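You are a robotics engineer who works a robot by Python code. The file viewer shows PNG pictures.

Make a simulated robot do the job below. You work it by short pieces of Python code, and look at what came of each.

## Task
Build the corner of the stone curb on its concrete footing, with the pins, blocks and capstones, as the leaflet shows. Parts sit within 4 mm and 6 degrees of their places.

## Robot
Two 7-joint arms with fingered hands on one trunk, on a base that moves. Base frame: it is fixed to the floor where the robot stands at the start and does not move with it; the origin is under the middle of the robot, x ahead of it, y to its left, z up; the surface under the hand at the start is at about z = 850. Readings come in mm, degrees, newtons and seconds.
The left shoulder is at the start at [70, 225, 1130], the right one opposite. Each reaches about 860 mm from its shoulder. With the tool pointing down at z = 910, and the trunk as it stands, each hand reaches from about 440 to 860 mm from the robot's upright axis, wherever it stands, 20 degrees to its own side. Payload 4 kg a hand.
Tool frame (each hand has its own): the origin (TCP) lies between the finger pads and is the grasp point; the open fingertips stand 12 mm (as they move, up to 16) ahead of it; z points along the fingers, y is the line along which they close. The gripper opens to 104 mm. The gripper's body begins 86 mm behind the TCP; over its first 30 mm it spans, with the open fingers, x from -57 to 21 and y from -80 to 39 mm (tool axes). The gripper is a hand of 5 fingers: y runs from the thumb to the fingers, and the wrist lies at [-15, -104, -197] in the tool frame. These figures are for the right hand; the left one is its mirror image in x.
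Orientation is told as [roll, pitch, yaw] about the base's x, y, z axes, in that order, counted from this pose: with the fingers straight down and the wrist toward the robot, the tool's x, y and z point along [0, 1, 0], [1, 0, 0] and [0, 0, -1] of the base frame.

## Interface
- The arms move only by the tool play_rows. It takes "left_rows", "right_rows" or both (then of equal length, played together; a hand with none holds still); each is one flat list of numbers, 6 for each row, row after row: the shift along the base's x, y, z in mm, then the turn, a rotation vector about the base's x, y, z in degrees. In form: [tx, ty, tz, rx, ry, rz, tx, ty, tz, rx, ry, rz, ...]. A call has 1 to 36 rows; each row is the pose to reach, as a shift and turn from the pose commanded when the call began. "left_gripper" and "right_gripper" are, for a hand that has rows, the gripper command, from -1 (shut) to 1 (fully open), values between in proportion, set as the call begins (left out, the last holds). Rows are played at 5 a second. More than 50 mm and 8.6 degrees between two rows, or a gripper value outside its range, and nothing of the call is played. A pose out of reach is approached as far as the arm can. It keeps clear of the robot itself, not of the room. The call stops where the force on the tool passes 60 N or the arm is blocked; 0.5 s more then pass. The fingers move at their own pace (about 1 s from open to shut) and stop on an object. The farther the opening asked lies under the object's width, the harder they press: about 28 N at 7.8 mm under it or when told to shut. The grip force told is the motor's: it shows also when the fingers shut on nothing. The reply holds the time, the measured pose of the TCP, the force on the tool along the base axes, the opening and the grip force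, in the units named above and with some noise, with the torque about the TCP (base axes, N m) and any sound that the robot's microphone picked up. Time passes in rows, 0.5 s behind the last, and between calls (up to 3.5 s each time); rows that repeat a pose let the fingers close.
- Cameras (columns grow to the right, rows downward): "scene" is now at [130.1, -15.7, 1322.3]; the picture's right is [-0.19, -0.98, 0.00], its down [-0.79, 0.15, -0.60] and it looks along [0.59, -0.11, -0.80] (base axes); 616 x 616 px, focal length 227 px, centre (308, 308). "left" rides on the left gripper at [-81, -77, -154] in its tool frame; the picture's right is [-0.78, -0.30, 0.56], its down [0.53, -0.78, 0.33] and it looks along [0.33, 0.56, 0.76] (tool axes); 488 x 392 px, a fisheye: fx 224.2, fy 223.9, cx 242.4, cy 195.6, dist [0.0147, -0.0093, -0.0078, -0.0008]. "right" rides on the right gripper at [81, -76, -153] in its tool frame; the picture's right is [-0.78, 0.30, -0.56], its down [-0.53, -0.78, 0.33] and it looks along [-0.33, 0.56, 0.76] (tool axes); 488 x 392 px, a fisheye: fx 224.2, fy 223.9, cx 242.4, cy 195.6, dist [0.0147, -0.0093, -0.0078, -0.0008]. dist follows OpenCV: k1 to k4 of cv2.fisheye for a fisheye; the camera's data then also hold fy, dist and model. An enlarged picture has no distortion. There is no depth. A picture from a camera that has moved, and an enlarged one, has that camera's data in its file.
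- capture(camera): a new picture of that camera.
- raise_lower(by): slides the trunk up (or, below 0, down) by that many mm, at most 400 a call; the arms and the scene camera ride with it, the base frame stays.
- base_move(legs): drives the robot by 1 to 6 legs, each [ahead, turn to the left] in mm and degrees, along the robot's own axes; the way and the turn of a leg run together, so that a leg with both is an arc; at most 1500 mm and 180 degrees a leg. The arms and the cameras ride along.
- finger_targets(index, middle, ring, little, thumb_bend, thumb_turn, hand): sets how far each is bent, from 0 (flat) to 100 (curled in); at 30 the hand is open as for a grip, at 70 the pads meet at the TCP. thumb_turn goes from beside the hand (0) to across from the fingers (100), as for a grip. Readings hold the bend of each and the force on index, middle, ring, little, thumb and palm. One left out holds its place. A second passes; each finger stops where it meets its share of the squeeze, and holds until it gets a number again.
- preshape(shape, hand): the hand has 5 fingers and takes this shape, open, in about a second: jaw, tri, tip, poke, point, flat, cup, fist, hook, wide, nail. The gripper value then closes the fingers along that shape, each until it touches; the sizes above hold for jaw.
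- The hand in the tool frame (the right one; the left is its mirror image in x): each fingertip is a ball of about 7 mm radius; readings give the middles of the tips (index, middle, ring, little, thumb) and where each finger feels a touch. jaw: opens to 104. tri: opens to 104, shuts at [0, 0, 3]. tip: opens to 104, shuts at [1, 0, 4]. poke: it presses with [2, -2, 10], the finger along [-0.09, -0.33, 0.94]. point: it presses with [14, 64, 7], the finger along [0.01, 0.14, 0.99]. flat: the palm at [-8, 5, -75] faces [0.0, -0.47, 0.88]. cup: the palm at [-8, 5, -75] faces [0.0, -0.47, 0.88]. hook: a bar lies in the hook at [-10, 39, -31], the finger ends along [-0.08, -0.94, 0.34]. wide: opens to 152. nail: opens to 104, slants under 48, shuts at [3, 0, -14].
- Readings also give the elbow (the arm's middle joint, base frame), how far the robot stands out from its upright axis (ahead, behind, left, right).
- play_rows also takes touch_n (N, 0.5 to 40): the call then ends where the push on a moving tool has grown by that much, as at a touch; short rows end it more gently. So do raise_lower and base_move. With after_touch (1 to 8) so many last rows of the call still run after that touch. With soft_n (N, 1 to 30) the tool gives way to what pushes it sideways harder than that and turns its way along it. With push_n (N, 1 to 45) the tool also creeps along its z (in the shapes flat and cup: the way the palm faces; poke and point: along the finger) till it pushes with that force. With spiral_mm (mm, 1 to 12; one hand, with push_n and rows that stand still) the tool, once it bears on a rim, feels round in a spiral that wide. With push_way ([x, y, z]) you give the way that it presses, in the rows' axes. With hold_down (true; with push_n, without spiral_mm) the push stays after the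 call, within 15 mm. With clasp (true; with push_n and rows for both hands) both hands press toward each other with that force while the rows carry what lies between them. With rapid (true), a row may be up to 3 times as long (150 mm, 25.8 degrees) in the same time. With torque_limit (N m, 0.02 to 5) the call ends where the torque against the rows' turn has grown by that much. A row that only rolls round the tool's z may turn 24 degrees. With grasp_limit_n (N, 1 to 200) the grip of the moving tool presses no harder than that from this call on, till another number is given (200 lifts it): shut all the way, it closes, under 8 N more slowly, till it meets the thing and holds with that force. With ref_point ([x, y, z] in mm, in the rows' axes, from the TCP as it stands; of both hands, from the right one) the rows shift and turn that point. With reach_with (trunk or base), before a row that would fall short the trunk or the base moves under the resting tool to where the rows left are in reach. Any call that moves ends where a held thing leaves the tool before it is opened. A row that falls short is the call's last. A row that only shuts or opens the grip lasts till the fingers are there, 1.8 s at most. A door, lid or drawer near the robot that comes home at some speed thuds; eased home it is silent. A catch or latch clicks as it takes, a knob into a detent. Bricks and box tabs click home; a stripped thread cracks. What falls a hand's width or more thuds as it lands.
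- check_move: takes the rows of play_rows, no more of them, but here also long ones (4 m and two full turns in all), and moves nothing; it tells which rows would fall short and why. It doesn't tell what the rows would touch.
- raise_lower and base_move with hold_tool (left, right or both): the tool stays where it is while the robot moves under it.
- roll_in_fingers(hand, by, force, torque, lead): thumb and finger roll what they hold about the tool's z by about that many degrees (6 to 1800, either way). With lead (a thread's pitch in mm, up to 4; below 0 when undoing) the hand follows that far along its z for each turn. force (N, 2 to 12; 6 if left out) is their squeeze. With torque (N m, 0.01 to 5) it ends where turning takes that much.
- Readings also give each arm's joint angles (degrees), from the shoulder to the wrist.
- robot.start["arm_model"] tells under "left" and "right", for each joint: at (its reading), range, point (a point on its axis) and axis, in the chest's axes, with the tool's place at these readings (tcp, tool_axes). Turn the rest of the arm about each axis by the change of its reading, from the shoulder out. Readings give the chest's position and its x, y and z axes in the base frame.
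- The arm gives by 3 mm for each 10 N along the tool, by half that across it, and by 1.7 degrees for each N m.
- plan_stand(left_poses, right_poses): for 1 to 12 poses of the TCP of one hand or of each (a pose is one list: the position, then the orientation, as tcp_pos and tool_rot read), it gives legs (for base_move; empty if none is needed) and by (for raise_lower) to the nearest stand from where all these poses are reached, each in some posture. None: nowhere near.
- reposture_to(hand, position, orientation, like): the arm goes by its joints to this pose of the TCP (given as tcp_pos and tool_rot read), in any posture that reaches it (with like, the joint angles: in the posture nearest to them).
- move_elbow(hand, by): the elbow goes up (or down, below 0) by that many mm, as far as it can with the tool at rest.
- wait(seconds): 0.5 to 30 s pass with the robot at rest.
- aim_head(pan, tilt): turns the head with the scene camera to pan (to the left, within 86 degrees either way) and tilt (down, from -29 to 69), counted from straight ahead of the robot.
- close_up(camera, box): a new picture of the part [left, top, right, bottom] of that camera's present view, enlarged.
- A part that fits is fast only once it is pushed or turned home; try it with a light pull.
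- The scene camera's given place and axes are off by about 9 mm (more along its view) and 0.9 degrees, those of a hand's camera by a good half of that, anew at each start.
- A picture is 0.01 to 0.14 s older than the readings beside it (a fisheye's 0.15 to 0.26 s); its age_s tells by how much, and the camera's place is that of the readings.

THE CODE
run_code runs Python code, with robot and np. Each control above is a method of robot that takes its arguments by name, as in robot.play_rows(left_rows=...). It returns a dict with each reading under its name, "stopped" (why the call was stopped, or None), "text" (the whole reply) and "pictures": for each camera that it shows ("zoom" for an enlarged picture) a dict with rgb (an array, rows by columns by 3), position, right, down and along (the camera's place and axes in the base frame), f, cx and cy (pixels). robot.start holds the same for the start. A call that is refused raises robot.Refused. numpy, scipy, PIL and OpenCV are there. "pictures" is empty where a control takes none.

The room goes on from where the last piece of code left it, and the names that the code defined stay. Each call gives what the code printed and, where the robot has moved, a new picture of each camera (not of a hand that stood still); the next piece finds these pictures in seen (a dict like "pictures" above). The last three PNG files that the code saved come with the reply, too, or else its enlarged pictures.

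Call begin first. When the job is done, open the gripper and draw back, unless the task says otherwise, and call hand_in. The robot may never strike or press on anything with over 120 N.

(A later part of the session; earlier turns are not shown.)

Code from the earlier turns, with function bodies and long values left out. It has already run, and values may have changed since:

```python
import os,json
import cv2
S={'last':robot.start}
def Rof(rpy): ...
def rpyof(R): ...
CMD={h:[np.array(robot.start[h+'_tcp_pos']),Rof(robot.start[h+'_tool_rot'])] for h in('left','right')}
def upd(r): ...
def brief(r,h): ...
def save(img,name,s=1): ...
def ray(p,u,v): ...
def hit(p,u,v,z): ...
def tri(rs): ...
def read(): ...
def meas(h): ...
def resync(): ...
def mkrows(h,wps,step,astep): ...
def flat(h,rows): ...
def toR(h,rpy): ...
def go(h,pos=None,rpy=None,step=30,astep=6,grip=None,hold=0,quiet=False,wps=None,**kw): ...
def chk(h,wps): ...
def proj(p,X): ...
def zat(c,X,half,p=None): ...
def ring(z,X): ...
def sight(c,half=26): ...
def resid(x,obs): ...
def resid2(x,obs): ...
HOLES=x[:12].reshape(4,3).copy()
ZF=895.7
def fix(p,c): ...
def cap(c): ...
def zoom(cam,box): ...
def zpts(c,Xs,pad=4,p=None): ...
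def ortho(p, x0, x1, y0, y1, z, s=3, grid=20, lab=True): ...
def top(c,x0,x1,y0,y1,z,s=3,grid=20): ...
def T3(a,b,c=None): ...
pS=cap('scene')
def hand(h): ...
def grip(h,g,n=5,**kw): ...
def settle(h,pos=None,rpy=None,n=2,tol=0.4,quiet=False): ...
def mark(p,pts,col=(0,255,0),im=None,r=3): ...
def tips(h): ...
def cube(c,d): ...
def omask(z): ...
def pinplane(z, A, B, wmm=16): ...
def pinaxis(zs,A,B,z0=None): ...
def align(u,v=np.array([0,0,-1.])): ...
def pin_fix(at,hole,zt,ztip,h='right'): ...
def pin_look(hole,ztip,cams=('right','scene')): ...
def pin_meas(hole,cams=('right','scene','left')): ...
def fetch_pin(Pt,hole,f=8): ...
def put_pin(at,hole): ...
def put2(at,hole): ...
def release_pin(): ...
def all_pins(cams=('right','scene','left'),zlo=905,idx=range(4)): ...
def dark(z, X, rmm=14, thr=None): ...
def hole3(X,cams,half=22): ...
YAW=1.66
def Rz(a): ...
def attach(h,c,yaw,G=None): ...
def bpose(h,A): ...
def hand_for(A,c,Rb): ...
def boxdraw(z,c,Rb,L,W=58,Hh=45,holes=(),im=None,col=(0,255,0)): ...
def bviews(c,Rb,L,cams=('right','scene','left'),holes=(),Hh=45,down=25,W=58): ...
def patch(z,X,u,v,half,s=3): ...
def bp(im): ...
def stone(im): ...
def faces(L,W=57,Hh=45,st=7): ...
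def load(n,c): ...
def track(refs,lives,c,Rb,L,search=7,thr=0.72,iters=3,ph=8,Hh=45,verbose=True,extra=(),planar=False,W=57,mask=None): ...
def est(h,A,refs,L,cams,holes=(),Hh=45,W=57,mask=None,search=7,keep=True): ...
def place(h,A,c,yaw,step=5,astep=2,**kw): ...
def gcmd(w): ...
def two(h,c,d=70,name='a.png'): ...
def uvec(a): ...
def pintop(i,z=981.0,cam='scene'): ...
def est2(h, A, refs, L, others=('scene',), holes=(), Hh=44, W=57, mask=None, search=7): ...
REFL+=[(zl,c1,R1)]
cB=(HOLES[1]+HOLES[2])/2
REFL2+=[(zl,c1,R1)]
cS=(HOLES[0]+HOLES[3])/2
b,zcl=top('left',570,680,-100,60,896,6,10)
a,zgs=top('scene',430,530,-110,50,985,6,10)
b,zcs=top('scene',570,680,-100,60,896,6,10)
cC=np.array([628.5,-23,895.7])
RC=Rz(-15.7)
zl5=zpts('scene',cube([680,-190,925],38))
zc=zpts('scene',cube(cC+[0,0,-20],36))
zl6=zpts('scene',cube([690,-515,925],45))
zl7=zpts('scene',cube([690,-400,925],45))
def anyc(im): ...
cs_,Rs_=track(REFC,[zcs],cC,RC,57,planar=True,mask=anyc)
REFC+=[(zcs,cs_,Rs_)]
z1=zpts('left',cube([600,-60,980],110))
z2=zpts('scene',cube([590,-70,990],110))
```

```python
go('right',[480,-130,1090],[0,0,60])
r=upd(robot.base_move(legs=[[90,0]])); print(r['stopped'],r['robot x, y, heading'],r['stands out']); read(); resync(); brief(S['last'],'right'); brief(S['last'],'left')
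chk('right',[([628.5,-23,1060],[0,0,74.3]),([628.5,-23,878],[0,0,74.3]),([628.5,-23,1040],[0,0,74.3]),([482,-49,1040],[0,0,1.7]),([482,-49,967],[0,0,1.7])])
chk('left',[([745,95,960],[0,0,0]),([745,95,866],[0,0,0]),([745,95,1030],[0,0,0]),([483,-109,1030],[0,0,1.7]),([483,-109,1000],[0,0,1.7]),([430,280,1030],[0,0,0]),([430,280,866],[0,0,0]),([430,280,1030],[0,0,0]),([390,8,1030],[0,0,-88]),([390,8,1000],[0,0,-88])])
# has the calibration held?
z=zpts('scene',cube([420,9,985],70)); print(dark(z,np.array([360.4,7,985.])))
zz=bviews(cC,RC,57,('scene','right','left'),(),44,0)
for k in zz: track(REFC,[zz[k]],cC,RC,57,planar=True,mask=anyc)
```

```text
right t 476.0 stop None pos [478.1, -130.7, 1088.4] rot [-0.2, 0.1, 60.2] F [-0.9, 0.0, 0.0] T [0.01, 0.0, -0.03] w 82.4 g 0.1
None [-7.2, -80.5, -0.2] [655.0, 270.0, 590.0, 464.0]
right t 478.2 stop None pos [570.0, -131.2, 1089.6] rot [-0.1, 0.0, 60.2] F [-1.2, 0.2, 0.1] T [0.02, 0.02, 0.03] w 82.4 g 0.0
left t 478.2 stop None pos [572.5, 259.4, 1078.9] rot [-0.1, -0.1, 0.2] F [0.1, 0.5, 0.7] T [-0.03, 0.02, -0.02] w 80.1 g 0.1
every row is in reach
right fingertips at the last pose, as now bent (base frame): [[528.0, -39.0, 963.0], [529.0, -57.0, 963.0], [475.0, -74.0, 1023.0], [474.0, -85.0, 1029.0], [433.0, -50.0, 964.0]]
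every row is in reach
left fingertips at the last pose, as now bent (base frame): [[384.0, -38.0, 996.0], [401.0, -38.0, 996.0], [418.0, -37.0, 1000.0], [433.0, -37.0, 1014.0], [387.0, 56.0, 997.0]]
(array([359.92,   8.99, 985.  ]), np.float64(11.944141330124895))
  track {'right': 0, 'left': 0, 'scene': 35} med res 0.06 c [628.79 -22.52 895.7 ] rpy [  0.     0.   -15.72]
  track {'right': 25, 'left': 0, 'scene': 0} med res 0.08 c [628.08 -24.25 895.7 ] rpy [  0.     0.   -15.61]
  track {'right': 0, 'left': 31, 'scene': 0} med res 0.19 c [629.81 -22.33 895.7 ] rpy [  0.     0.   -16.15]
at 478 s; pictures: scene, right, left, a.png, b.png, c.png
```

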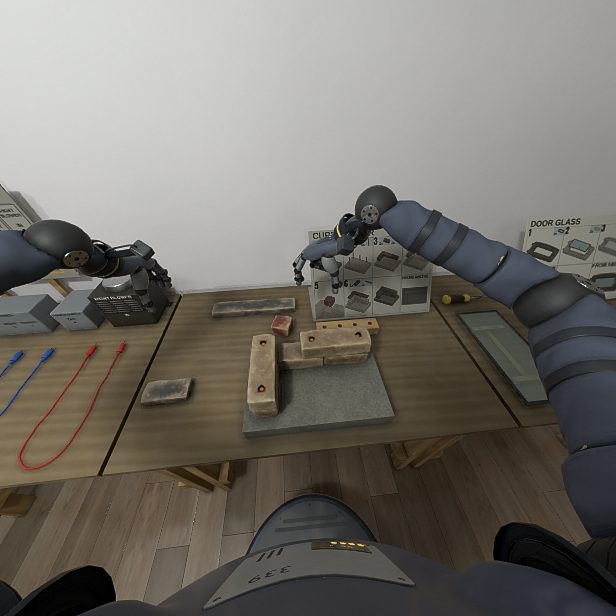

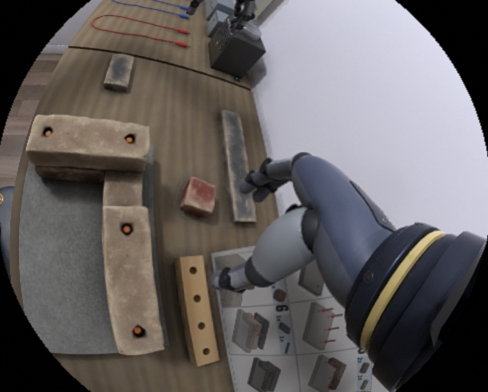

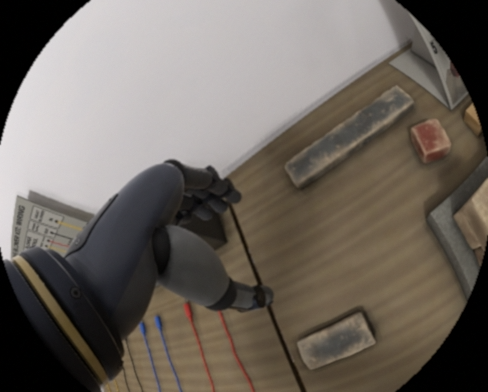

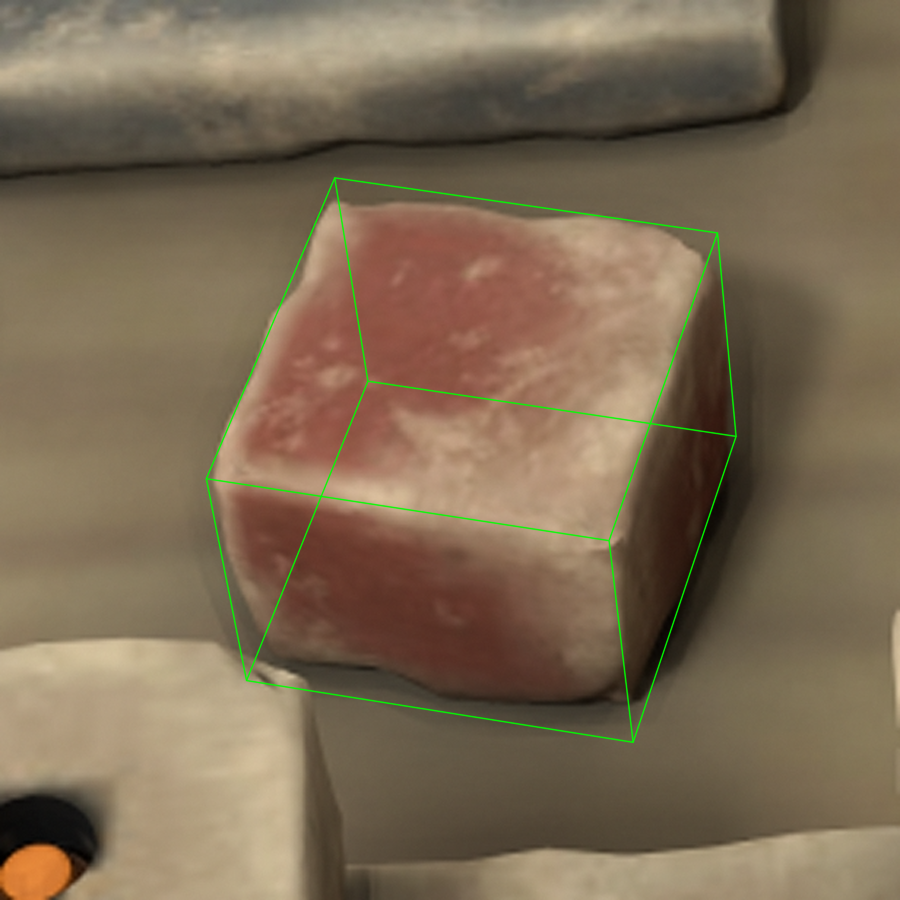

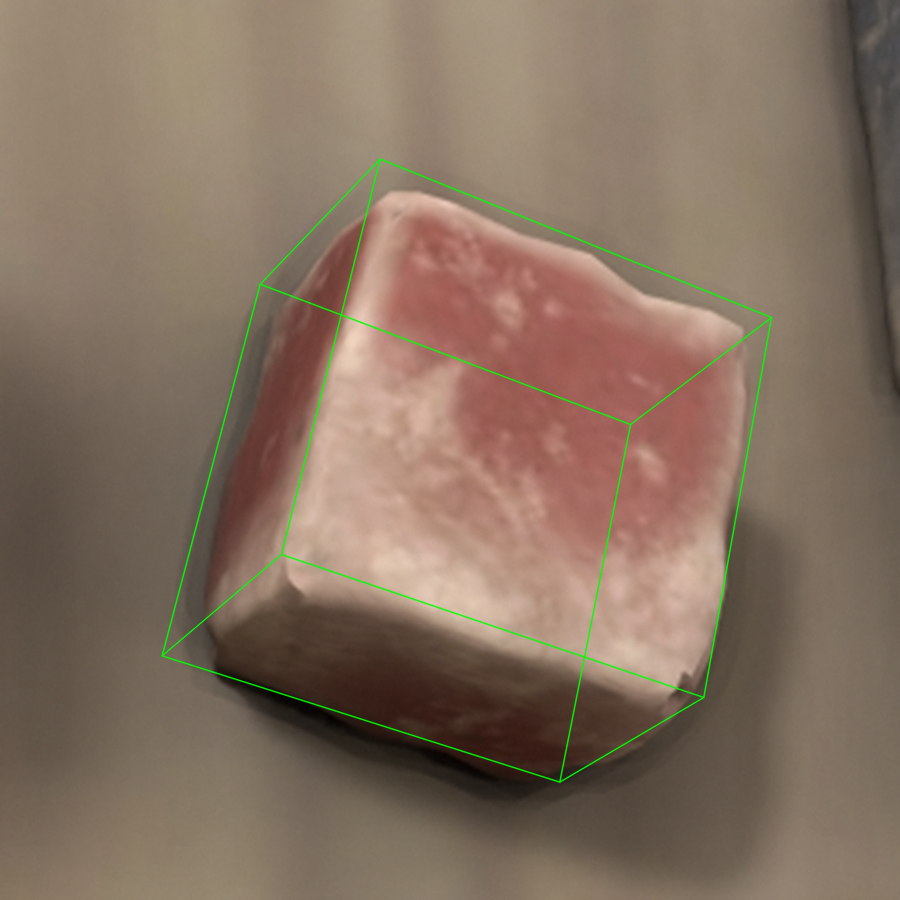

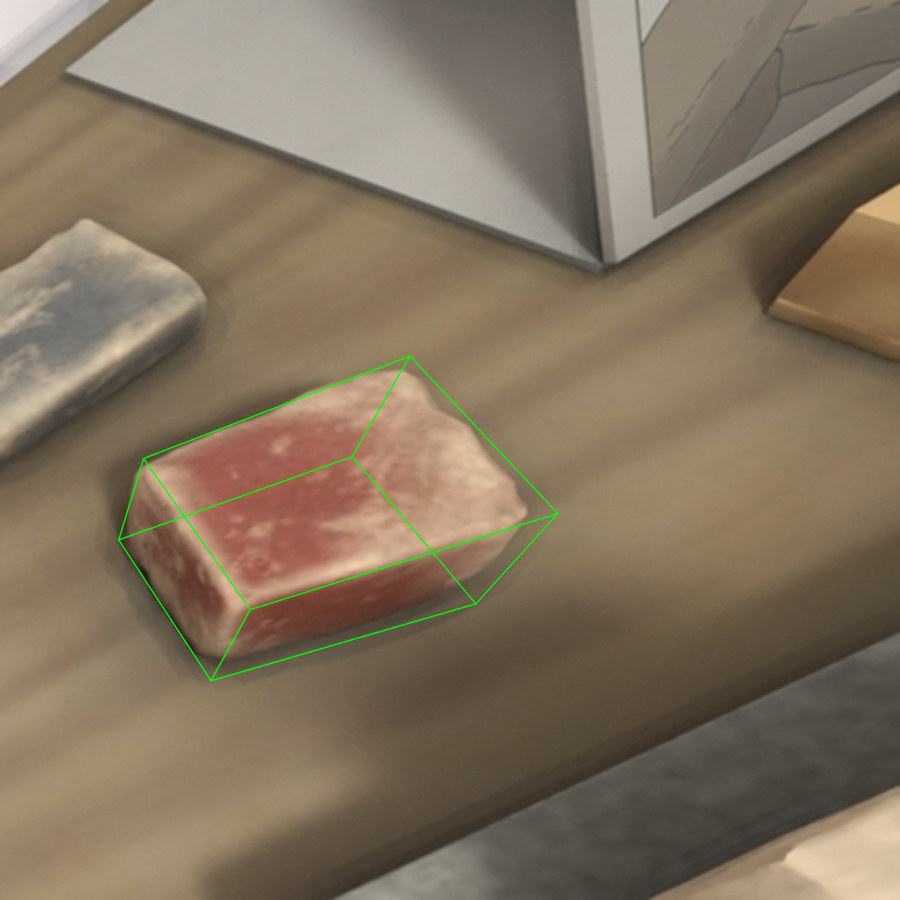

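```python
c_,R_=track(REFC,[zz['right']],cC,RC,57,planar=True,mask=anyc); REFC+=[(zz['right'],c_,R_)]
go('left',[480,300,1090],[0,0,0])
go('right',[628.3,-23.5,1050],[0,0,74.3],step=20)
r=go('right',[628.3,-23.5,930],step=12,touch_n=6); assert not r['stopped']
settle('right',n=1); print(S['last']['right_elbow'])
z1=zpts('left',cube([600,-60,960],110)); z2=zpts('scene',cube([590,-70,970],110)); save(np.hstack([cv2.resize(z['rgb'],(700,700)) for z in (z1,z2)]),'a.png')
```

```text
track {'right': 25, 'left': 0, 'scene': 0} med res 0.08 c [628.08 -24.25 895.7 ] rpy [  0.     0.   -15.61]
left t 480.0 stop None pos [478.6, 300.6, 1089.8] rot [-0.2, -0.2, 0.1] F [-0.5, 0.0, -0.4] T [0.05, -0.01, 0.01] w 80.1 g 0.1
right t 482.5 stop None pos [627.9, -23.3, 1048.9] rot [0.1, 0.1, 74.3] F [-0.9, 0.1, -0.4] T [-0.02, -0.02, -0.03] w 82.4 g 0.0
right t 488.5 stop None pos [628.5, -23.3, 929.3] rot [0.0, 0.1, 74.3] F [-0.4, 0.8, 0.6] T [0.01, 0.01, 0.0] w 82.4 g 0.0
right t 490.4 stop None pos [628.5, -23.3, 929.4] rot [0.0, 0.1, 74.3] F [0.6, -0.2, 0.1] T [-0.01, -0.02, 0.02] w 82.4 g 0.0
[376.0, -327.2, 1132.2]
at 490 s; pictures: scene, right, left, a.png
```

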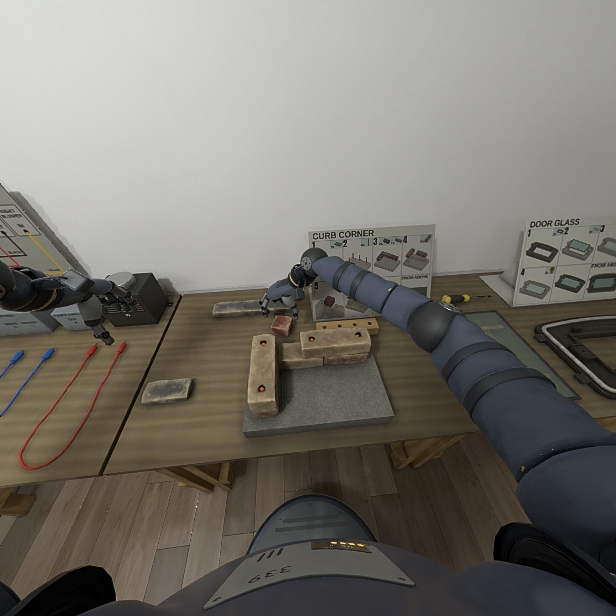

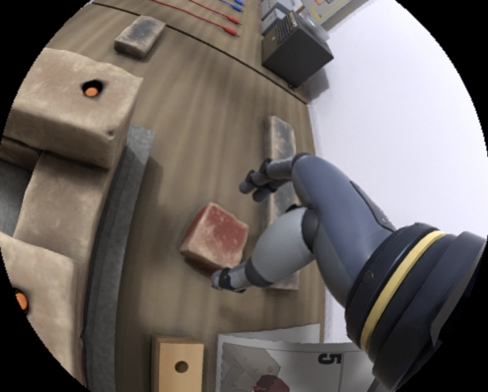

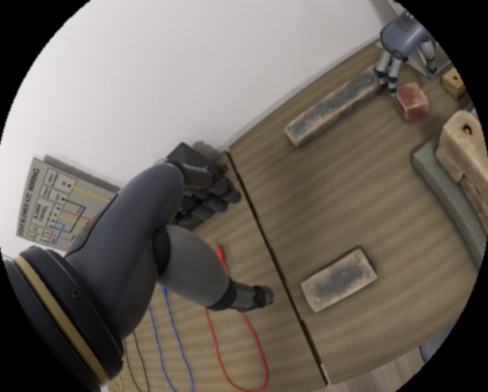

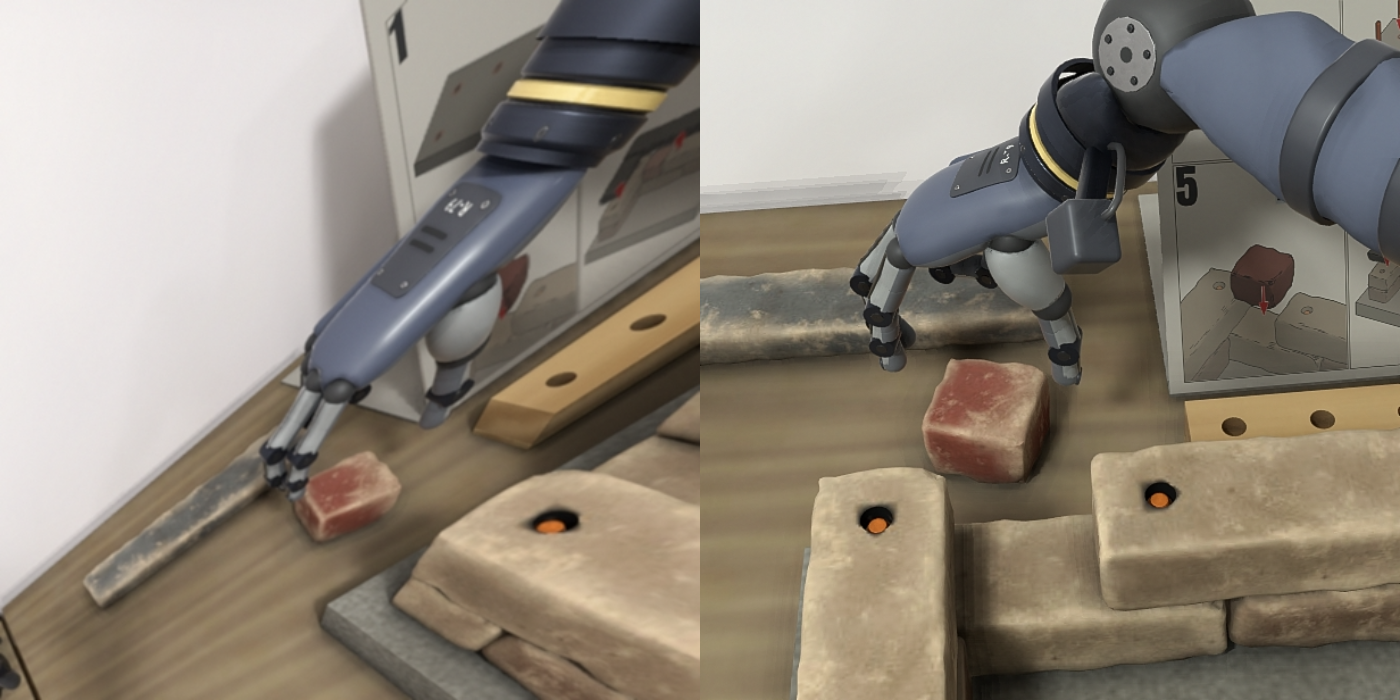

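```python
r=go('right',[628.3,-23.5,880],step=6,touch_n=4); assert not r['stopped']
grip('right',-1,n=8,grasp_limit_n=22)
zl,zsx=two('right',cC+[0,0,-15],38)
c1,R1=track(REFC,[zl],cC,RC,57,planar=True,mask=anyc); c2,R2=track(REFC,[zsx],cC,RC,57,planar=True,mask=anyc)
REFC+=[(zl,c1,R1)]
p,R=meas('right'); A=(R.T@(c1-p),R.T@R1)
go('right',CMD['right'][0]+[0,0,25],step=5); hand('right')
go('right',[622,-23.5,1040],step=20)
cG=(HOLES[0]+HOLES[1])/2+[0,0.3,0]; print(cG)
P,Q=hand_for(A,[cG[0],cG[1],1052],Rz(-90+YAW)); print(P,rpyof(Q))
go('right',P,Q,step=20)
A=est2('right',A,REFC,57,mask=anyc)
place('right',A,[cG[0],cG[1],1034],-90+YAW,hold=1)
A=est2('right',A,REFC,57,mask=anyc); hand('right')
```

```text
right t 492.8 stop None pos [627.3, -24.5, 880.9] rot [0.0, 0.1, 74.2] F [0.6, 0.0, 0.5] T [0.0, 0.0, 0.01] w 82.4 g 0.1
right t 495.9 stop None pos [627.4, -24.6, 880.5] rot [0.0, 0.1, 74.3] F [-1.0, -0.6, -0.5] T [0.01, 0.02, -0.02] w 49.2 g 22.0
 w 49.2 g 22.0 ff [10.5, 10.5, 0.1, 0.0, 22.1, 0.0] tips [[8.7, 33.2, 3.5], [-9.4, 34.0, 3.8], [-25.1, -5.4, -66.2], [-36.8, -6.8, -70.1], [-0.2, -34.2, 3.4]]
  right_touch [[8.5, 29.0, 3.8], [-8.6, 29.3, 4.1], None, None, [-0.3, -29.2, 3.5]]
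  track {'right': 15, 'left': 0, 'scene': 0} med res 0.04 c [629.95 -24.97 895.7 ] rpy [  0.     0.   -15.47]
  track {'right': 0, 'left': 0, 'scene': 35} med res 0.07 c [628.68 -23.45 895.7 ] rpy [  0.     0.   -15.45]
right t 497.2 stop None pos [627.1, -23.9, 905.2] rot [0.0, 0.1, 74.3] F [0.1, 0.1, -3.8] T [-0.01, 0.0, 0.01] w 49.1 g 21.6
 w 49.1 g 21.6 ff [10.8, 10.9, 0.2, 0.0, 21.4, 0.0] tips [[8.7, 33.2, 3.5], [-9.4, 34.0, 3.8], [-25.0, -3.7, -65.9], [-36.5, -5.2, -69.7], [-0.2, -34.2, 3.4]]
  right_touch [[8.7, 30.5, 4.5], [-8.8, 29.3, 3.3], None, None, [0.4, -29.3, 3.1]]
right t 499.1 stop None pos [620.2, -23.9, 1040.2] rot [0.1, 0.1, 74.3] F [-0.4, 0.9, -5.0] T [-0.01, -0.01, -0.03] w 48.4 g 21.8
[481.78 -49.08 895.7 ]
[ 481.38  -46.53 1036.8 ] [0.   0.1  1.43]
right t 502.1 stop None pos [479.9, -47.2, 1036.6] rot [0.1, -0.2, 1.2] F [-0.7, 0.1, -3.0] T [0.03, -0.03, 0.0] w 48.4 g 22.0
  track {'right': 16, 'left': 0, 'scene': 0} med res 0.06 c [ 481.35  -47.57 1050.92] rpy [  0.32  -0.69 -88.31]
  too few matches 2
  mean [ 481.35  -47.57 1050.92] [  0.32  -0.69 -88.31]
right t 503.6 stop None pos [481.4, -47.4, 1019.6] rot [0.6, 0.4, 1.5] F [0.1, 0.2, -3.1] T [0.01, 0.01, 0.01] w 48.4 g 22.0
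  track {'right': 15, 'left': 0, 'scene': 0} med res 0.02 c [ 481.8   -49.99 1034.02] rpy [ -0.15   0.75 -88.45]
  too few matches 1
  mean [ 481.8   -49.99 1034.02] [ -0.15   0.75 -88.45]
 w 48.4 g 21.8 ff [10.6, 10.8, 0.0, 0.0, 21.4, 0.0] tips [[8.7, 33.2, 3.5], [-9.4, 34.0, 3.8], [-25.0, -3.7, -65.9], [-36.5, -5.2, -69.7], [-0.2, -34.2, 3.4]]
  right_touch [[8.8, 29.7, 4.7], [-9.4, 30.4, 3.0], None, None, [0.0, -28.9, 2.6]]
at 504 s; pictures: scene, right, a.png, b.png
```

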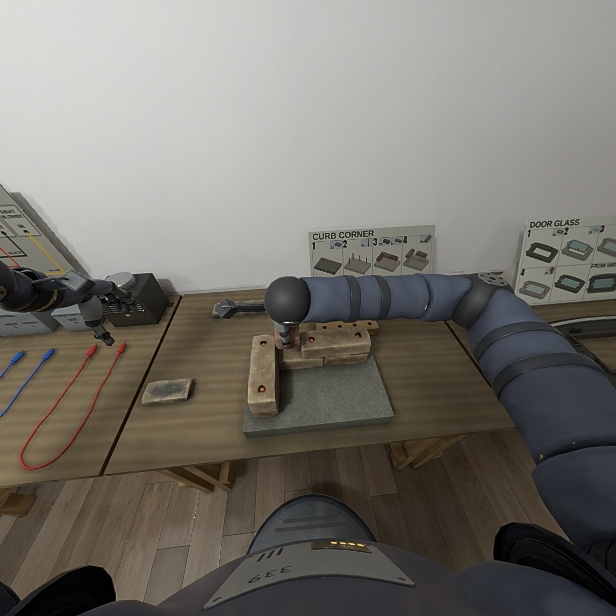

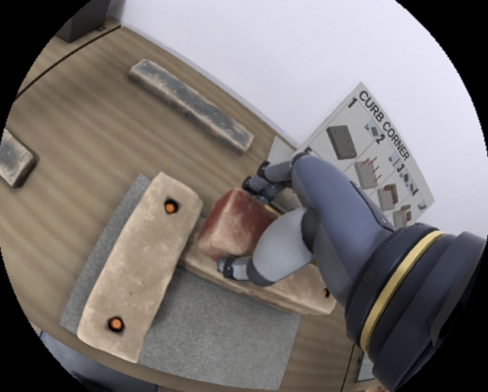

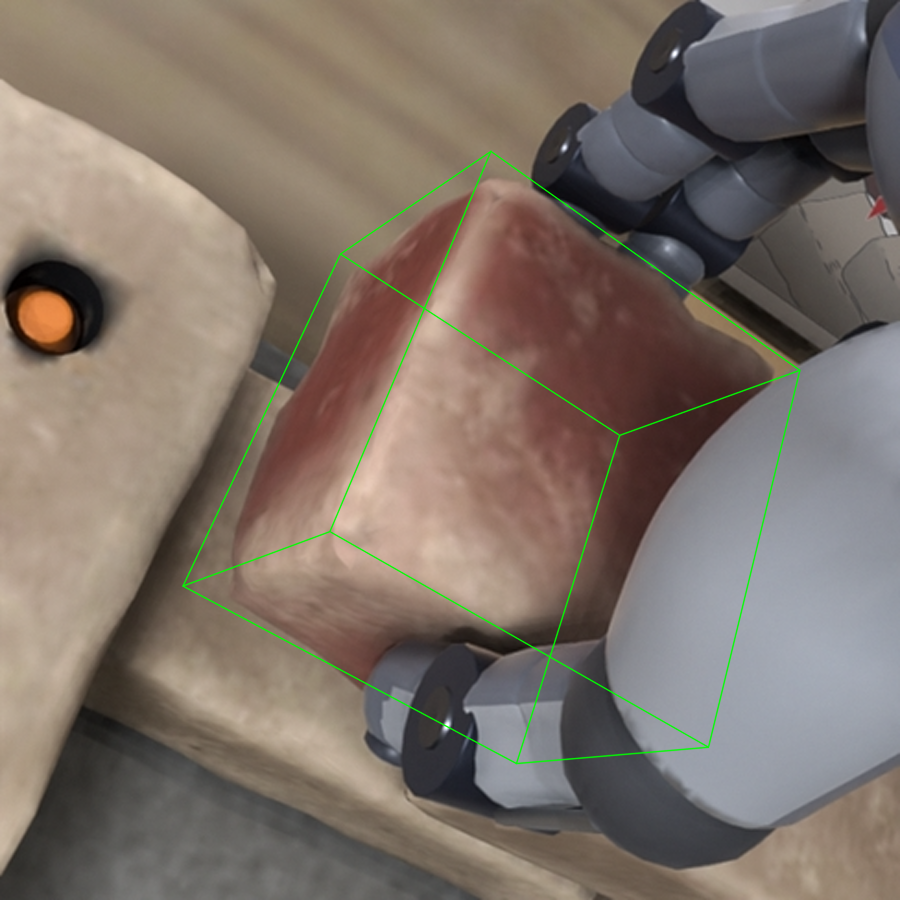

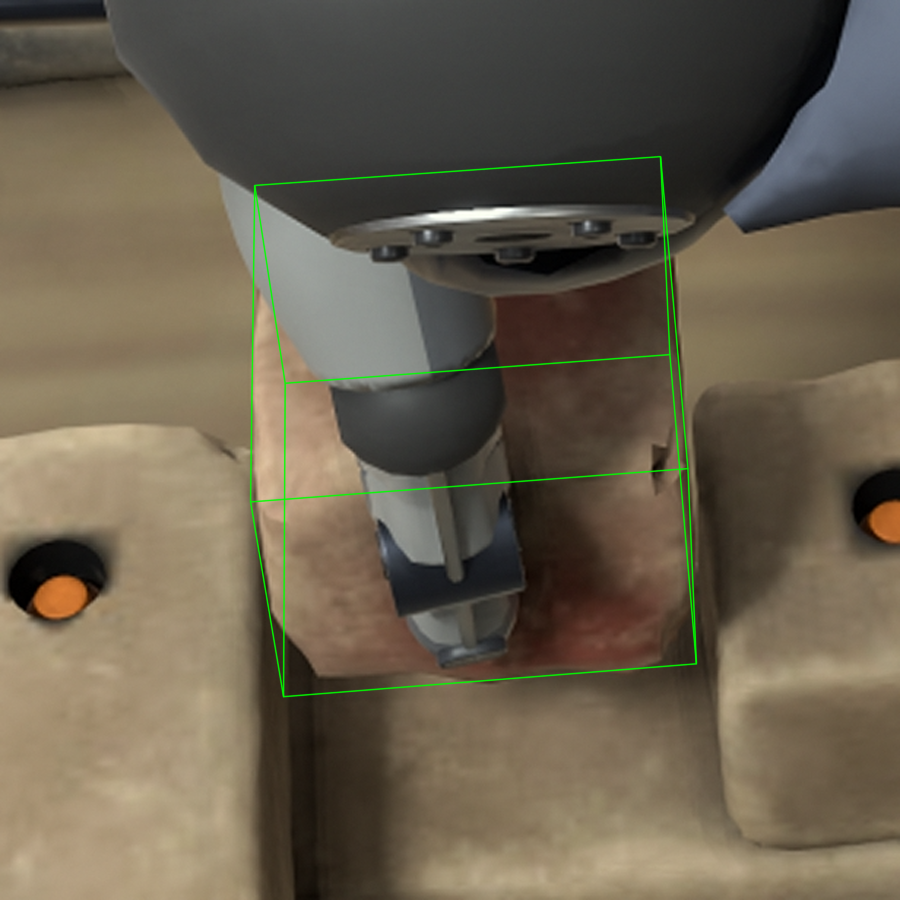

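```python
go('right',CMD['right'][0]+[0,1.2,-1],step=2)
r=go('right',CMD['right'][0]+[0,0,-18],step=2,touch_n=3)
if not r['stopped']:
    r=go('right',CMD['right'][0]+[0,0,-35],step=3,touch_n=4)
A=est2('right',A,REFC,57,mask=anyc); brief(S['last'],'right'); hand('right')
```

```text
right t 504.6 stop None pos [481.2, -46.9, 1019.2] rot [0.6, 0.4, 1.5] F [-0.3, -0.3, -3.1] T [0.02, 0.01, -0.03] w 48.4 g 22.8
right t 506.7 stop None pos [481.5, -46.4, 1000.7] rot [0.6, 0.4, 1.5] F [-1.0, -0.2, -4.2] T [0.03, 0.0, 0.03] w 48.4 g 22.0
  resync err 5.0 0.3
right t 509.8 stop stopped in row 12 (right hand): the force on the tool changed by as much as was asked; the commanded pose now lies on the row's line, as far along as the tool got pos [481.4, -46.5, 970.8] rot [0.6, 0.3, 1.4] F [0.6, 0.9, -2.5] T [-0.03, -0.07, 0.0] w 48.0 g 21.8
  track {'right': 15, 'left': 0, 'scene': 0} med res 0.04 c [482.13 -48.7  985.44] rpy [ -0.14  -0.49 -87.92]
  too few matches 0
  mean [482.13 -48.7  985.44] [ -0.14  -0.49 -87.92]
right t 510.4 stop None pos [481.4, -46.5, 970.8] rot [0.6, 0.3, 1.4] F [1.1, 0.9, -1.5] T [0.02, -0.03, 0.0] w 48.0 g 22.2
 w 48.0 g 22.2 ff [11.2, 11.6, 0.1, 0.0, 22.8, 0.1] tips [[8.7, 33.2, 3.5], [-8.9, 34.0, 4.7], [-25.0, -3.7, -65.9], [-36.5, -5.2, -69.7], [-0.3, -33.9, 2.7]]
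  right_touch [[8.9, 28.9, 4.0], [-7.6, 30.7, 4.3], None, None, [-0.8, -29.0, 2.7]]
at 510 s; pictures: scene, right, a.png, b.png
```

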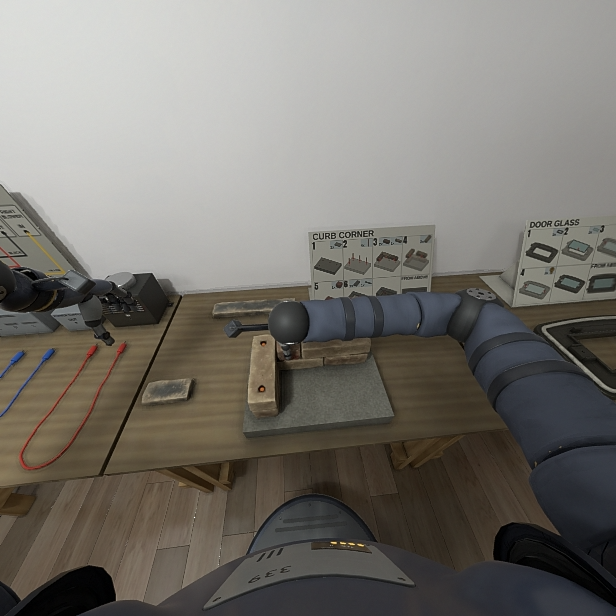

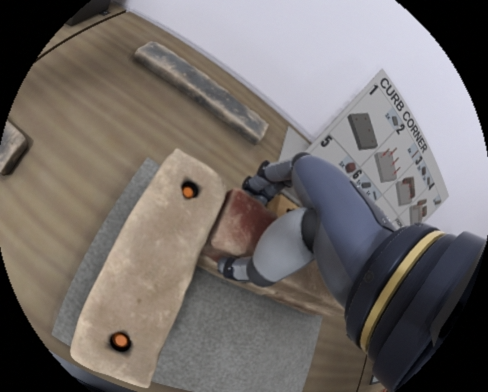

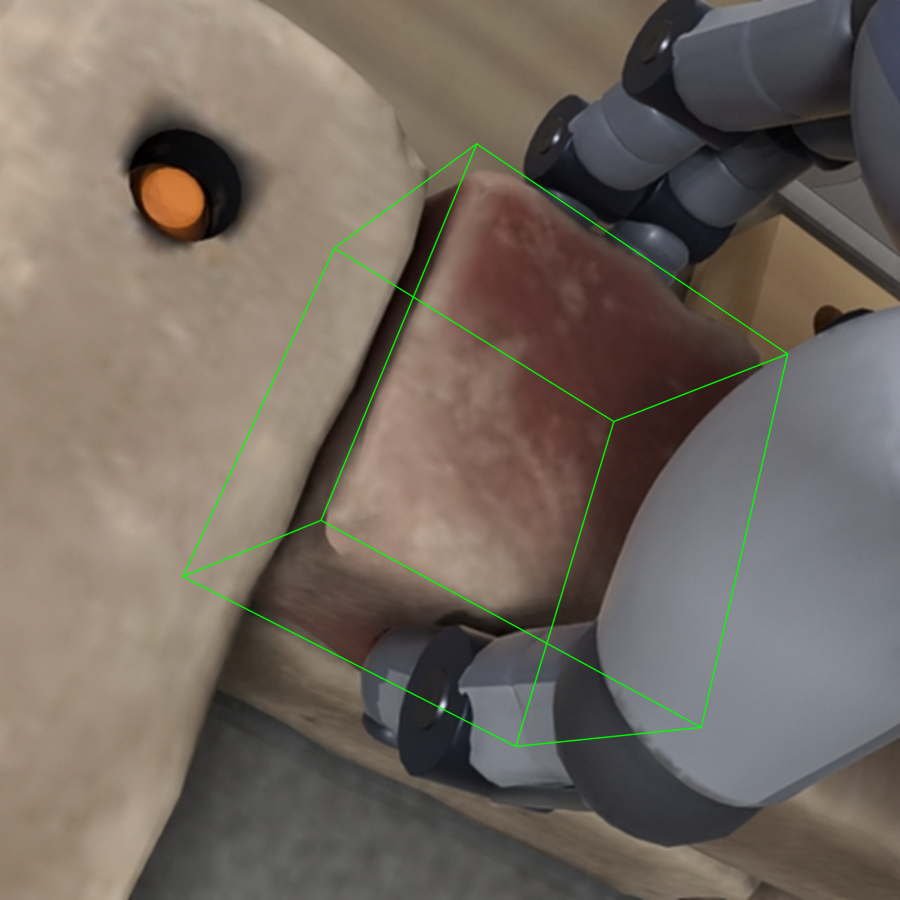

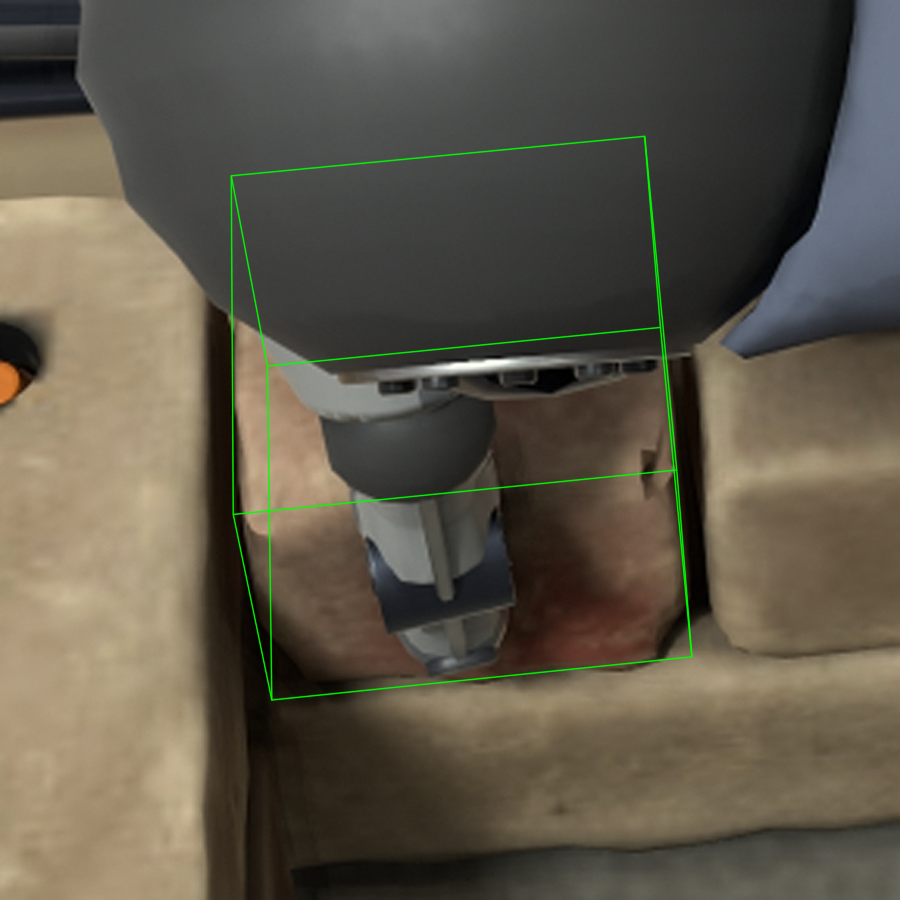

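```python
go('right',CMD['right'][0]+[0,0,-0.7],step=1,hold=1)
grip('right',gcmd(78),n=5)
go('right',CMD['right'][0]+[0,0,80],step=15)
go('right',[470,-400,1100],[0,0,0]); read()
a,z=top('scene',300,540,-290,70,985.4,3.4); save(a,'a.png')
track(REFC,[zpts('scene',cube([482,-49,970],40))],np.r_[cG[:2],985.4],Rz(YAW-90),57,planar=True,mask=anyc)
track(REFL,[z],np.r_[cB[:2],985.4],Rz(YAW),177,planar=True); track(REFL2,[z],np.r_[cS[:2],985.4],Rz(90+YAW),177,planar=True)
go('left',[490,360,1060],[0,0,0]); read()
a,zKl=top('left',385,480,205,360,876,6,10)
go('left',[680,190,1100],[0,0,0]); read()
b,zLl=top('left',690,800,-80,250,876,3.5,10)
go('left',[560,420,1120],[0,0,0]); read()
a2,zKs=top('scene',385,480,205,360,876,6,10); b2,zLs=top('scene',690,800,-80,250,876,3.5,10)
save(np.vstack([a,a2]),'b.png'); save(np.vstack([b,b2]),'c.png')
```

```text
right t 510.8 stop None pos [481.4, -46.5, 970.8] rot [0.6, 0.3, 1.4] F [0.1, -0.7, -1.9] T [-0.01, -0.03, 0.0] w 48.0 g 21.9
right t 512.8 stop None pos [482.2, -46.8, 969.6] rot [0.6, 0.4, 1.4] F [-0.3, 0.4, 1.0] T [-0.03, 0.0, 0.0] w 78.7 g 0.1
 w 78.7 g 0.1 ff [0.1, 0.0, 0.0, 0.0, 0.0, 0.1] tips [[9.2, 46.1, 3.8], [-8.1, 45.5, 4.4], [-25.9, -7.2, -55.9], [-37.0, -8.5, -62.0], [-0.4, -47.4, 3.1]]
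  right_touch [[8.8, 29.0, 3.7], [-7.8, 29.7, 4.0], None, None, [0.3, -28.6, 3.4]]
right t 514.4 stop None pos [481.7, -45.9, 1050.2] rot [0.6, 0.4, 1.4] F [-0.1, 0.2, -0.1] T [-0.03, 0.02, 0.03] w 78.7 g 0.1
right t 517.4 stop None pos [470.9, -399.9, 1098.7] rot [0.4, 0.0, 0.0] F [0.6, -0.6, 0.9] T [-0.02, -0.01, -0.01] w 78.7 g 0.1
  track {'right': 0, 'left': 0, 'scene': 38} med res 0.25 c [482.33 -47.17 985.4 ] rpy [  0.    0.  -88.3]
  track {'right': 0, 'left': 0, 'scene': 150} med res 0.23 c [ 485.25 -169.76  985.4 ] rpy [0.   0.   2.01]
  track {'right': 0, 'left': 0, 'scene': 88} med res 0.23 c [419.42  10.75 985.4 ] rpy [ 0.    0.   92.36]
left t 519.0 stop None pos [488.3, 361.4, 1059.3] rot [-0.1, -0.2, 0.2] F [-0.4, -0.5, 0.5] T [0.0, 0.02, -0.03] w 80.1 g 0.1
left t 521.8 stop None pos [678.7, 190.9, 1099.0] rot [0.0, 0.1, 0.1] F [-0.4, -0.3, 0.4] T [0.0, -0.02, 0.0] w 80.1 g 0.1
left t 524.6 stop None pos [558.8, 420.9, 1119.7] rot [-0.1, -0.2, 0.1] F [0.3, 0.6, -0.3] T [-0.01, -0.01, 0.02] w 80.1 g 0.1
at 525 s; pictures: scene, right, left, a.png, b.png, c.png
```

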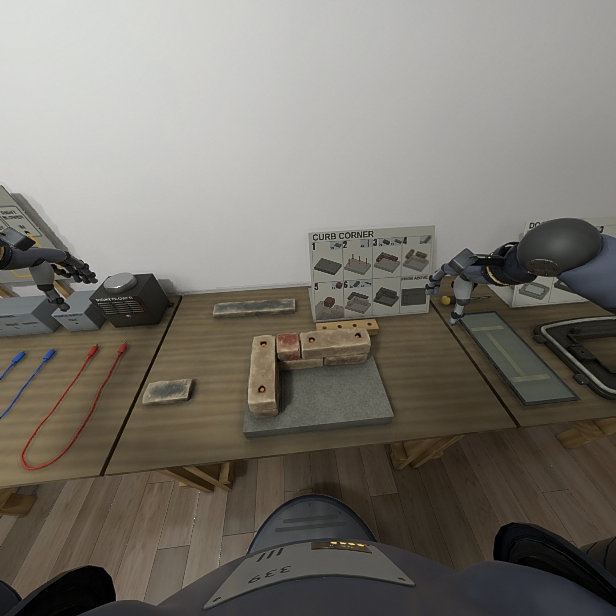

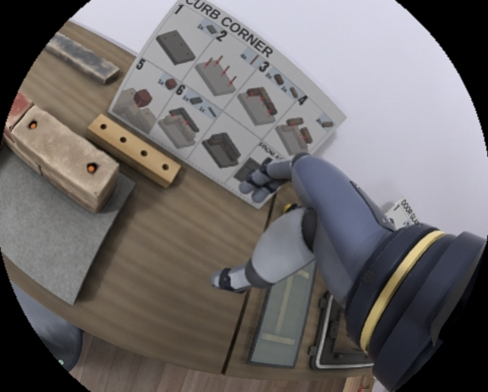

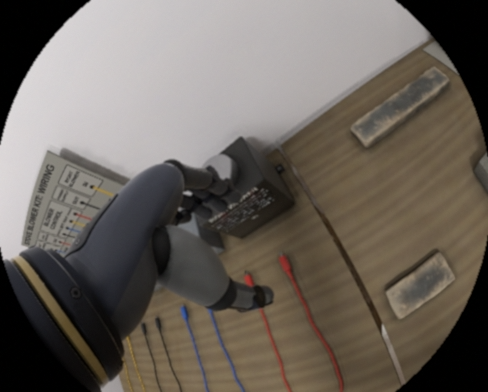

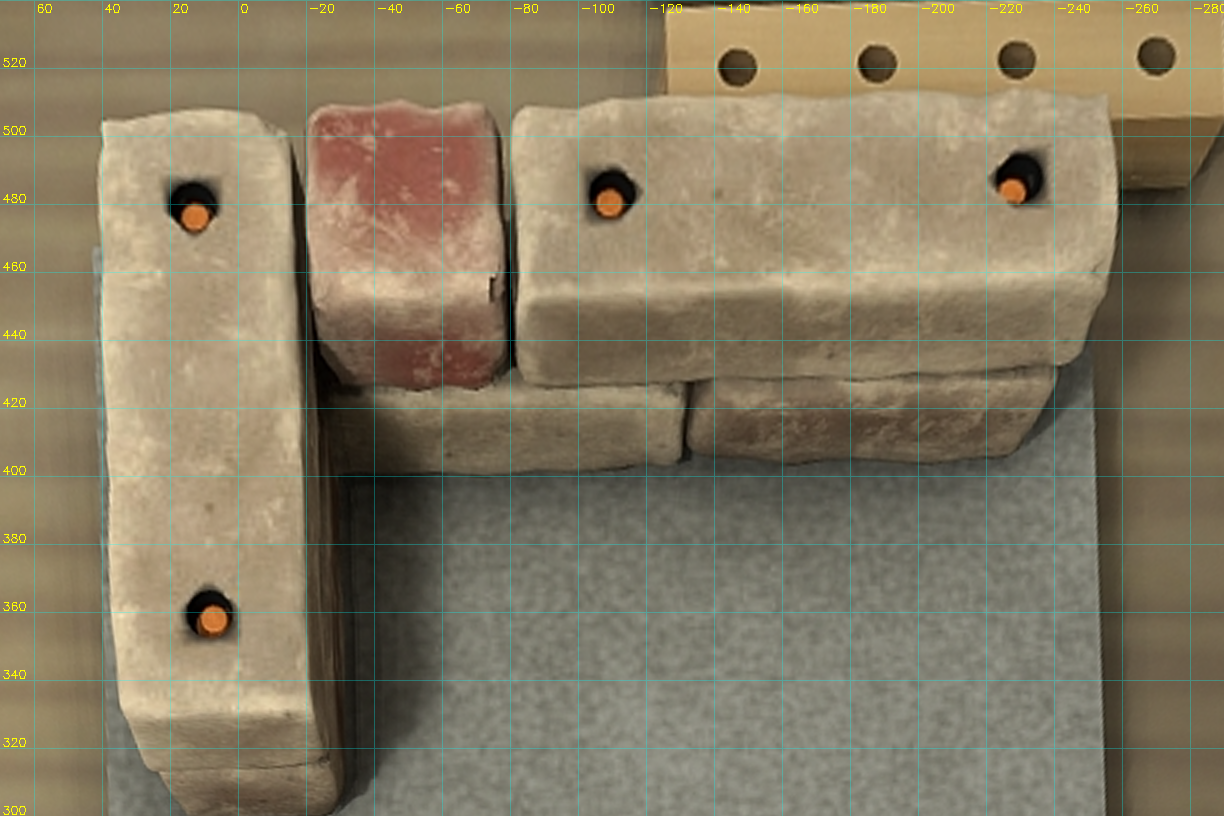

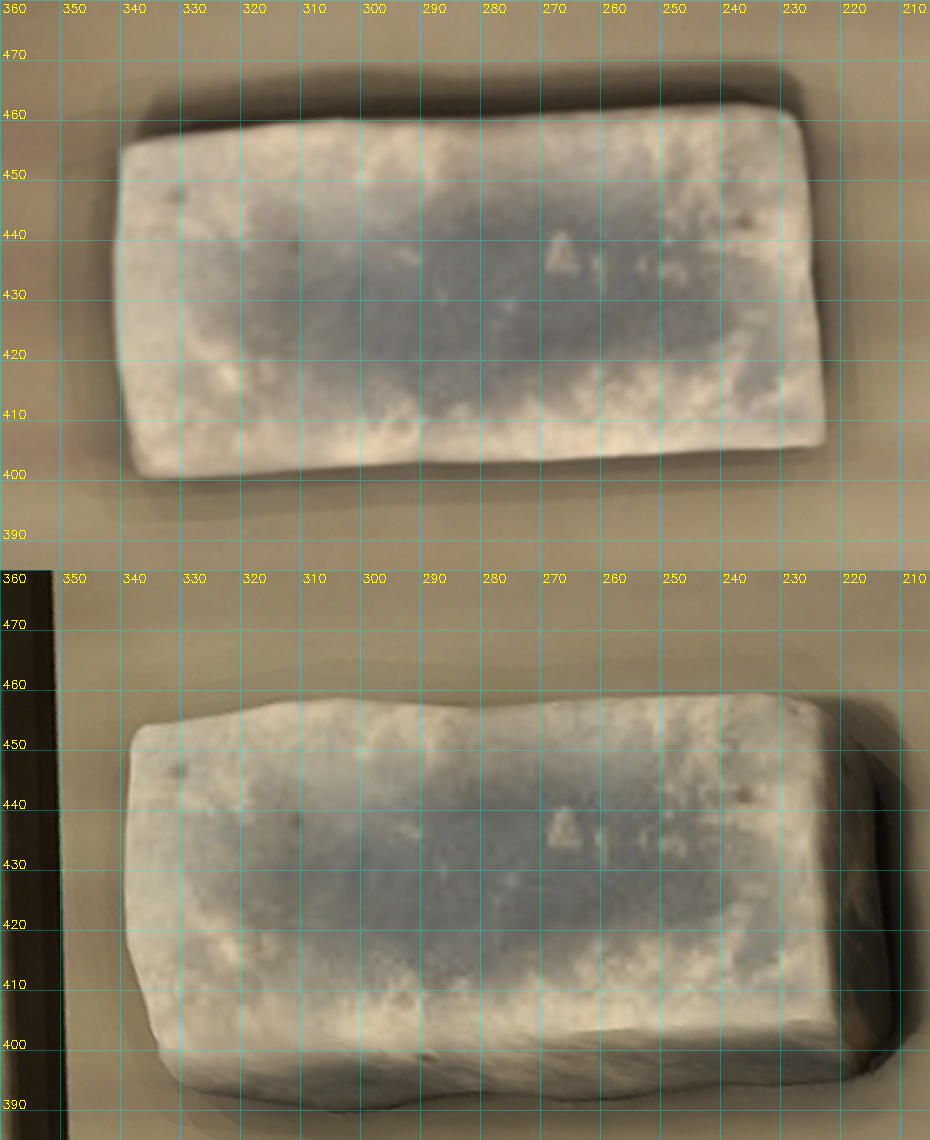

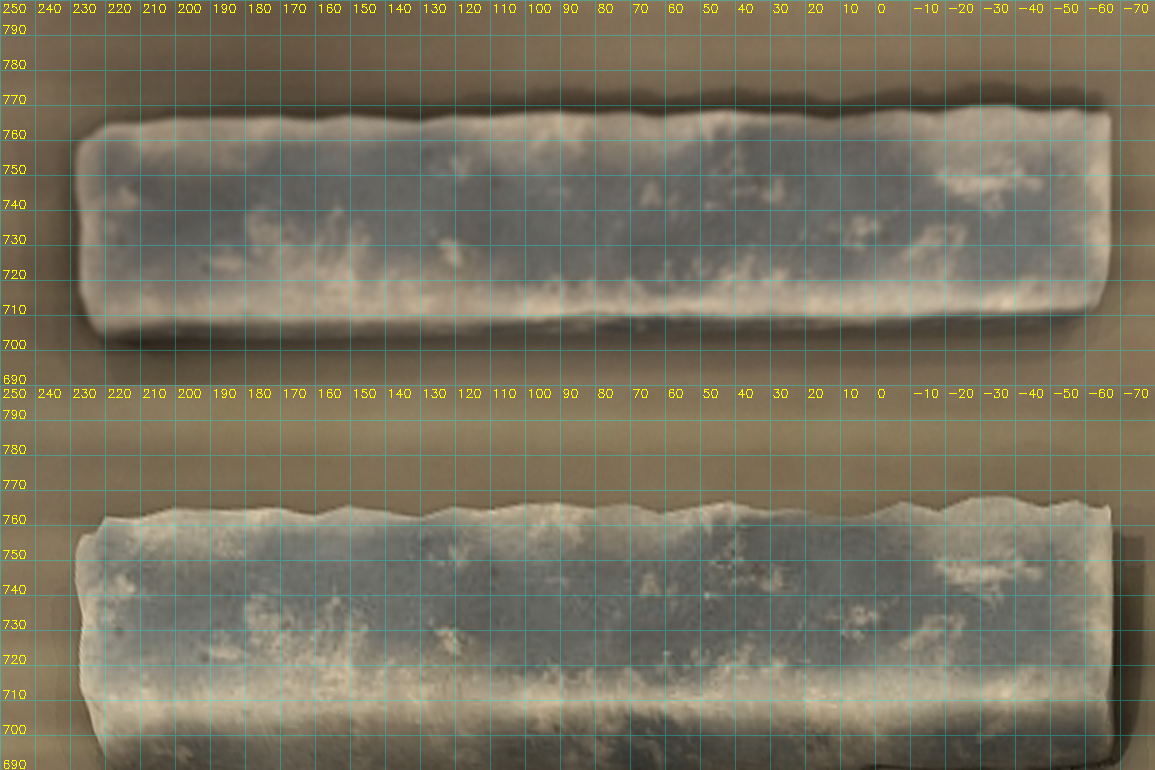

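```python
ims=[]
for (x0,y0) in [(304,60),(314,-288)]:
    a,_=top('scene',x0-15,x0+25,y0-20,y0+20,ZF,10,5); ims.append(a)
old=load('248_zoom','scene') if False else None
a0=ortho(pS,289,329,40,80,ZF,10,5) if False else None
fs=sorted(f for f in os.listdir('pics') if f.endswith('zoom.json') and 251<=int(f.split('_')[0])<=262); print([(f,json.load(open('pics/'+f))['position'],json.load(open('pics/'+f))['f']) for f in fs])
zo=[load(f[:-5],'scene') for f in fs if abs(json.load(open('pics/'+f))['position'][1]+88)<3][0]
ims.append(ortho(zo,289,329,40,80,ZF,10,5))
zo2=load('520_zoom','left')
save(np.hstack(ims),'a.png')
```

```text
[('254_zoom.json', [301.3, 177.3, 1253.8], 113.8), ('256_zoom.json', [40.4, -88.1, 1431.8], 751.3), ('258_zoom.json', [302.5, -347.3, 1252.5], 113.8), ('261_zoom.json', [40.4, -88.1, 1431.8], 2055.1)]
at 525 s; pictures: a.png
```

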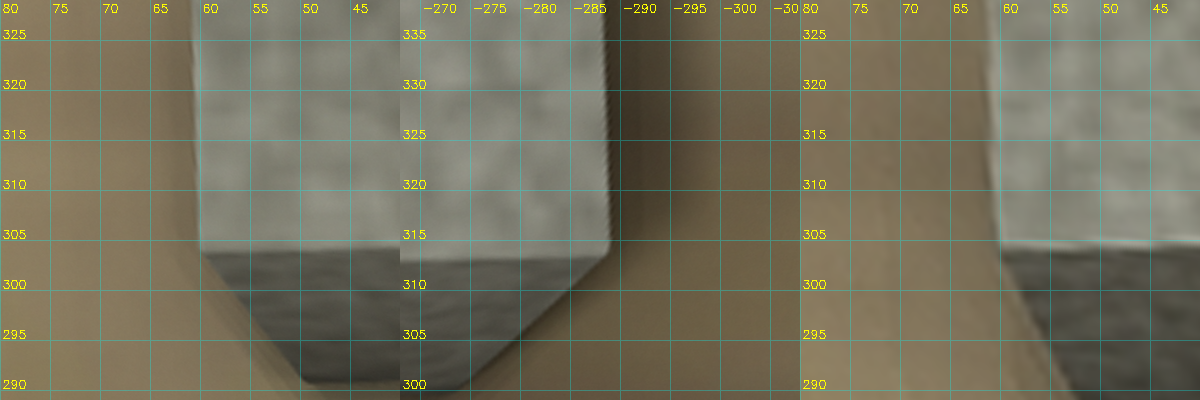

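```python
chk('left',[([470,200,1060],[0,0,30]),([419.5,10,1040],[0,0,92]),([419.5,10,968],[0,0,92])])
```

```text
every row is in reach
left fingertips at the last pose, as now bent (base frame): [[423.0, 57.0, 964.0], [406.0, 58.0, 964.0], [389.0, 57.0, 968.0], [374.0, 56.0, 981.0], [420.0, -36.0, 964.0]]
at 525 s; pictures: scene
```

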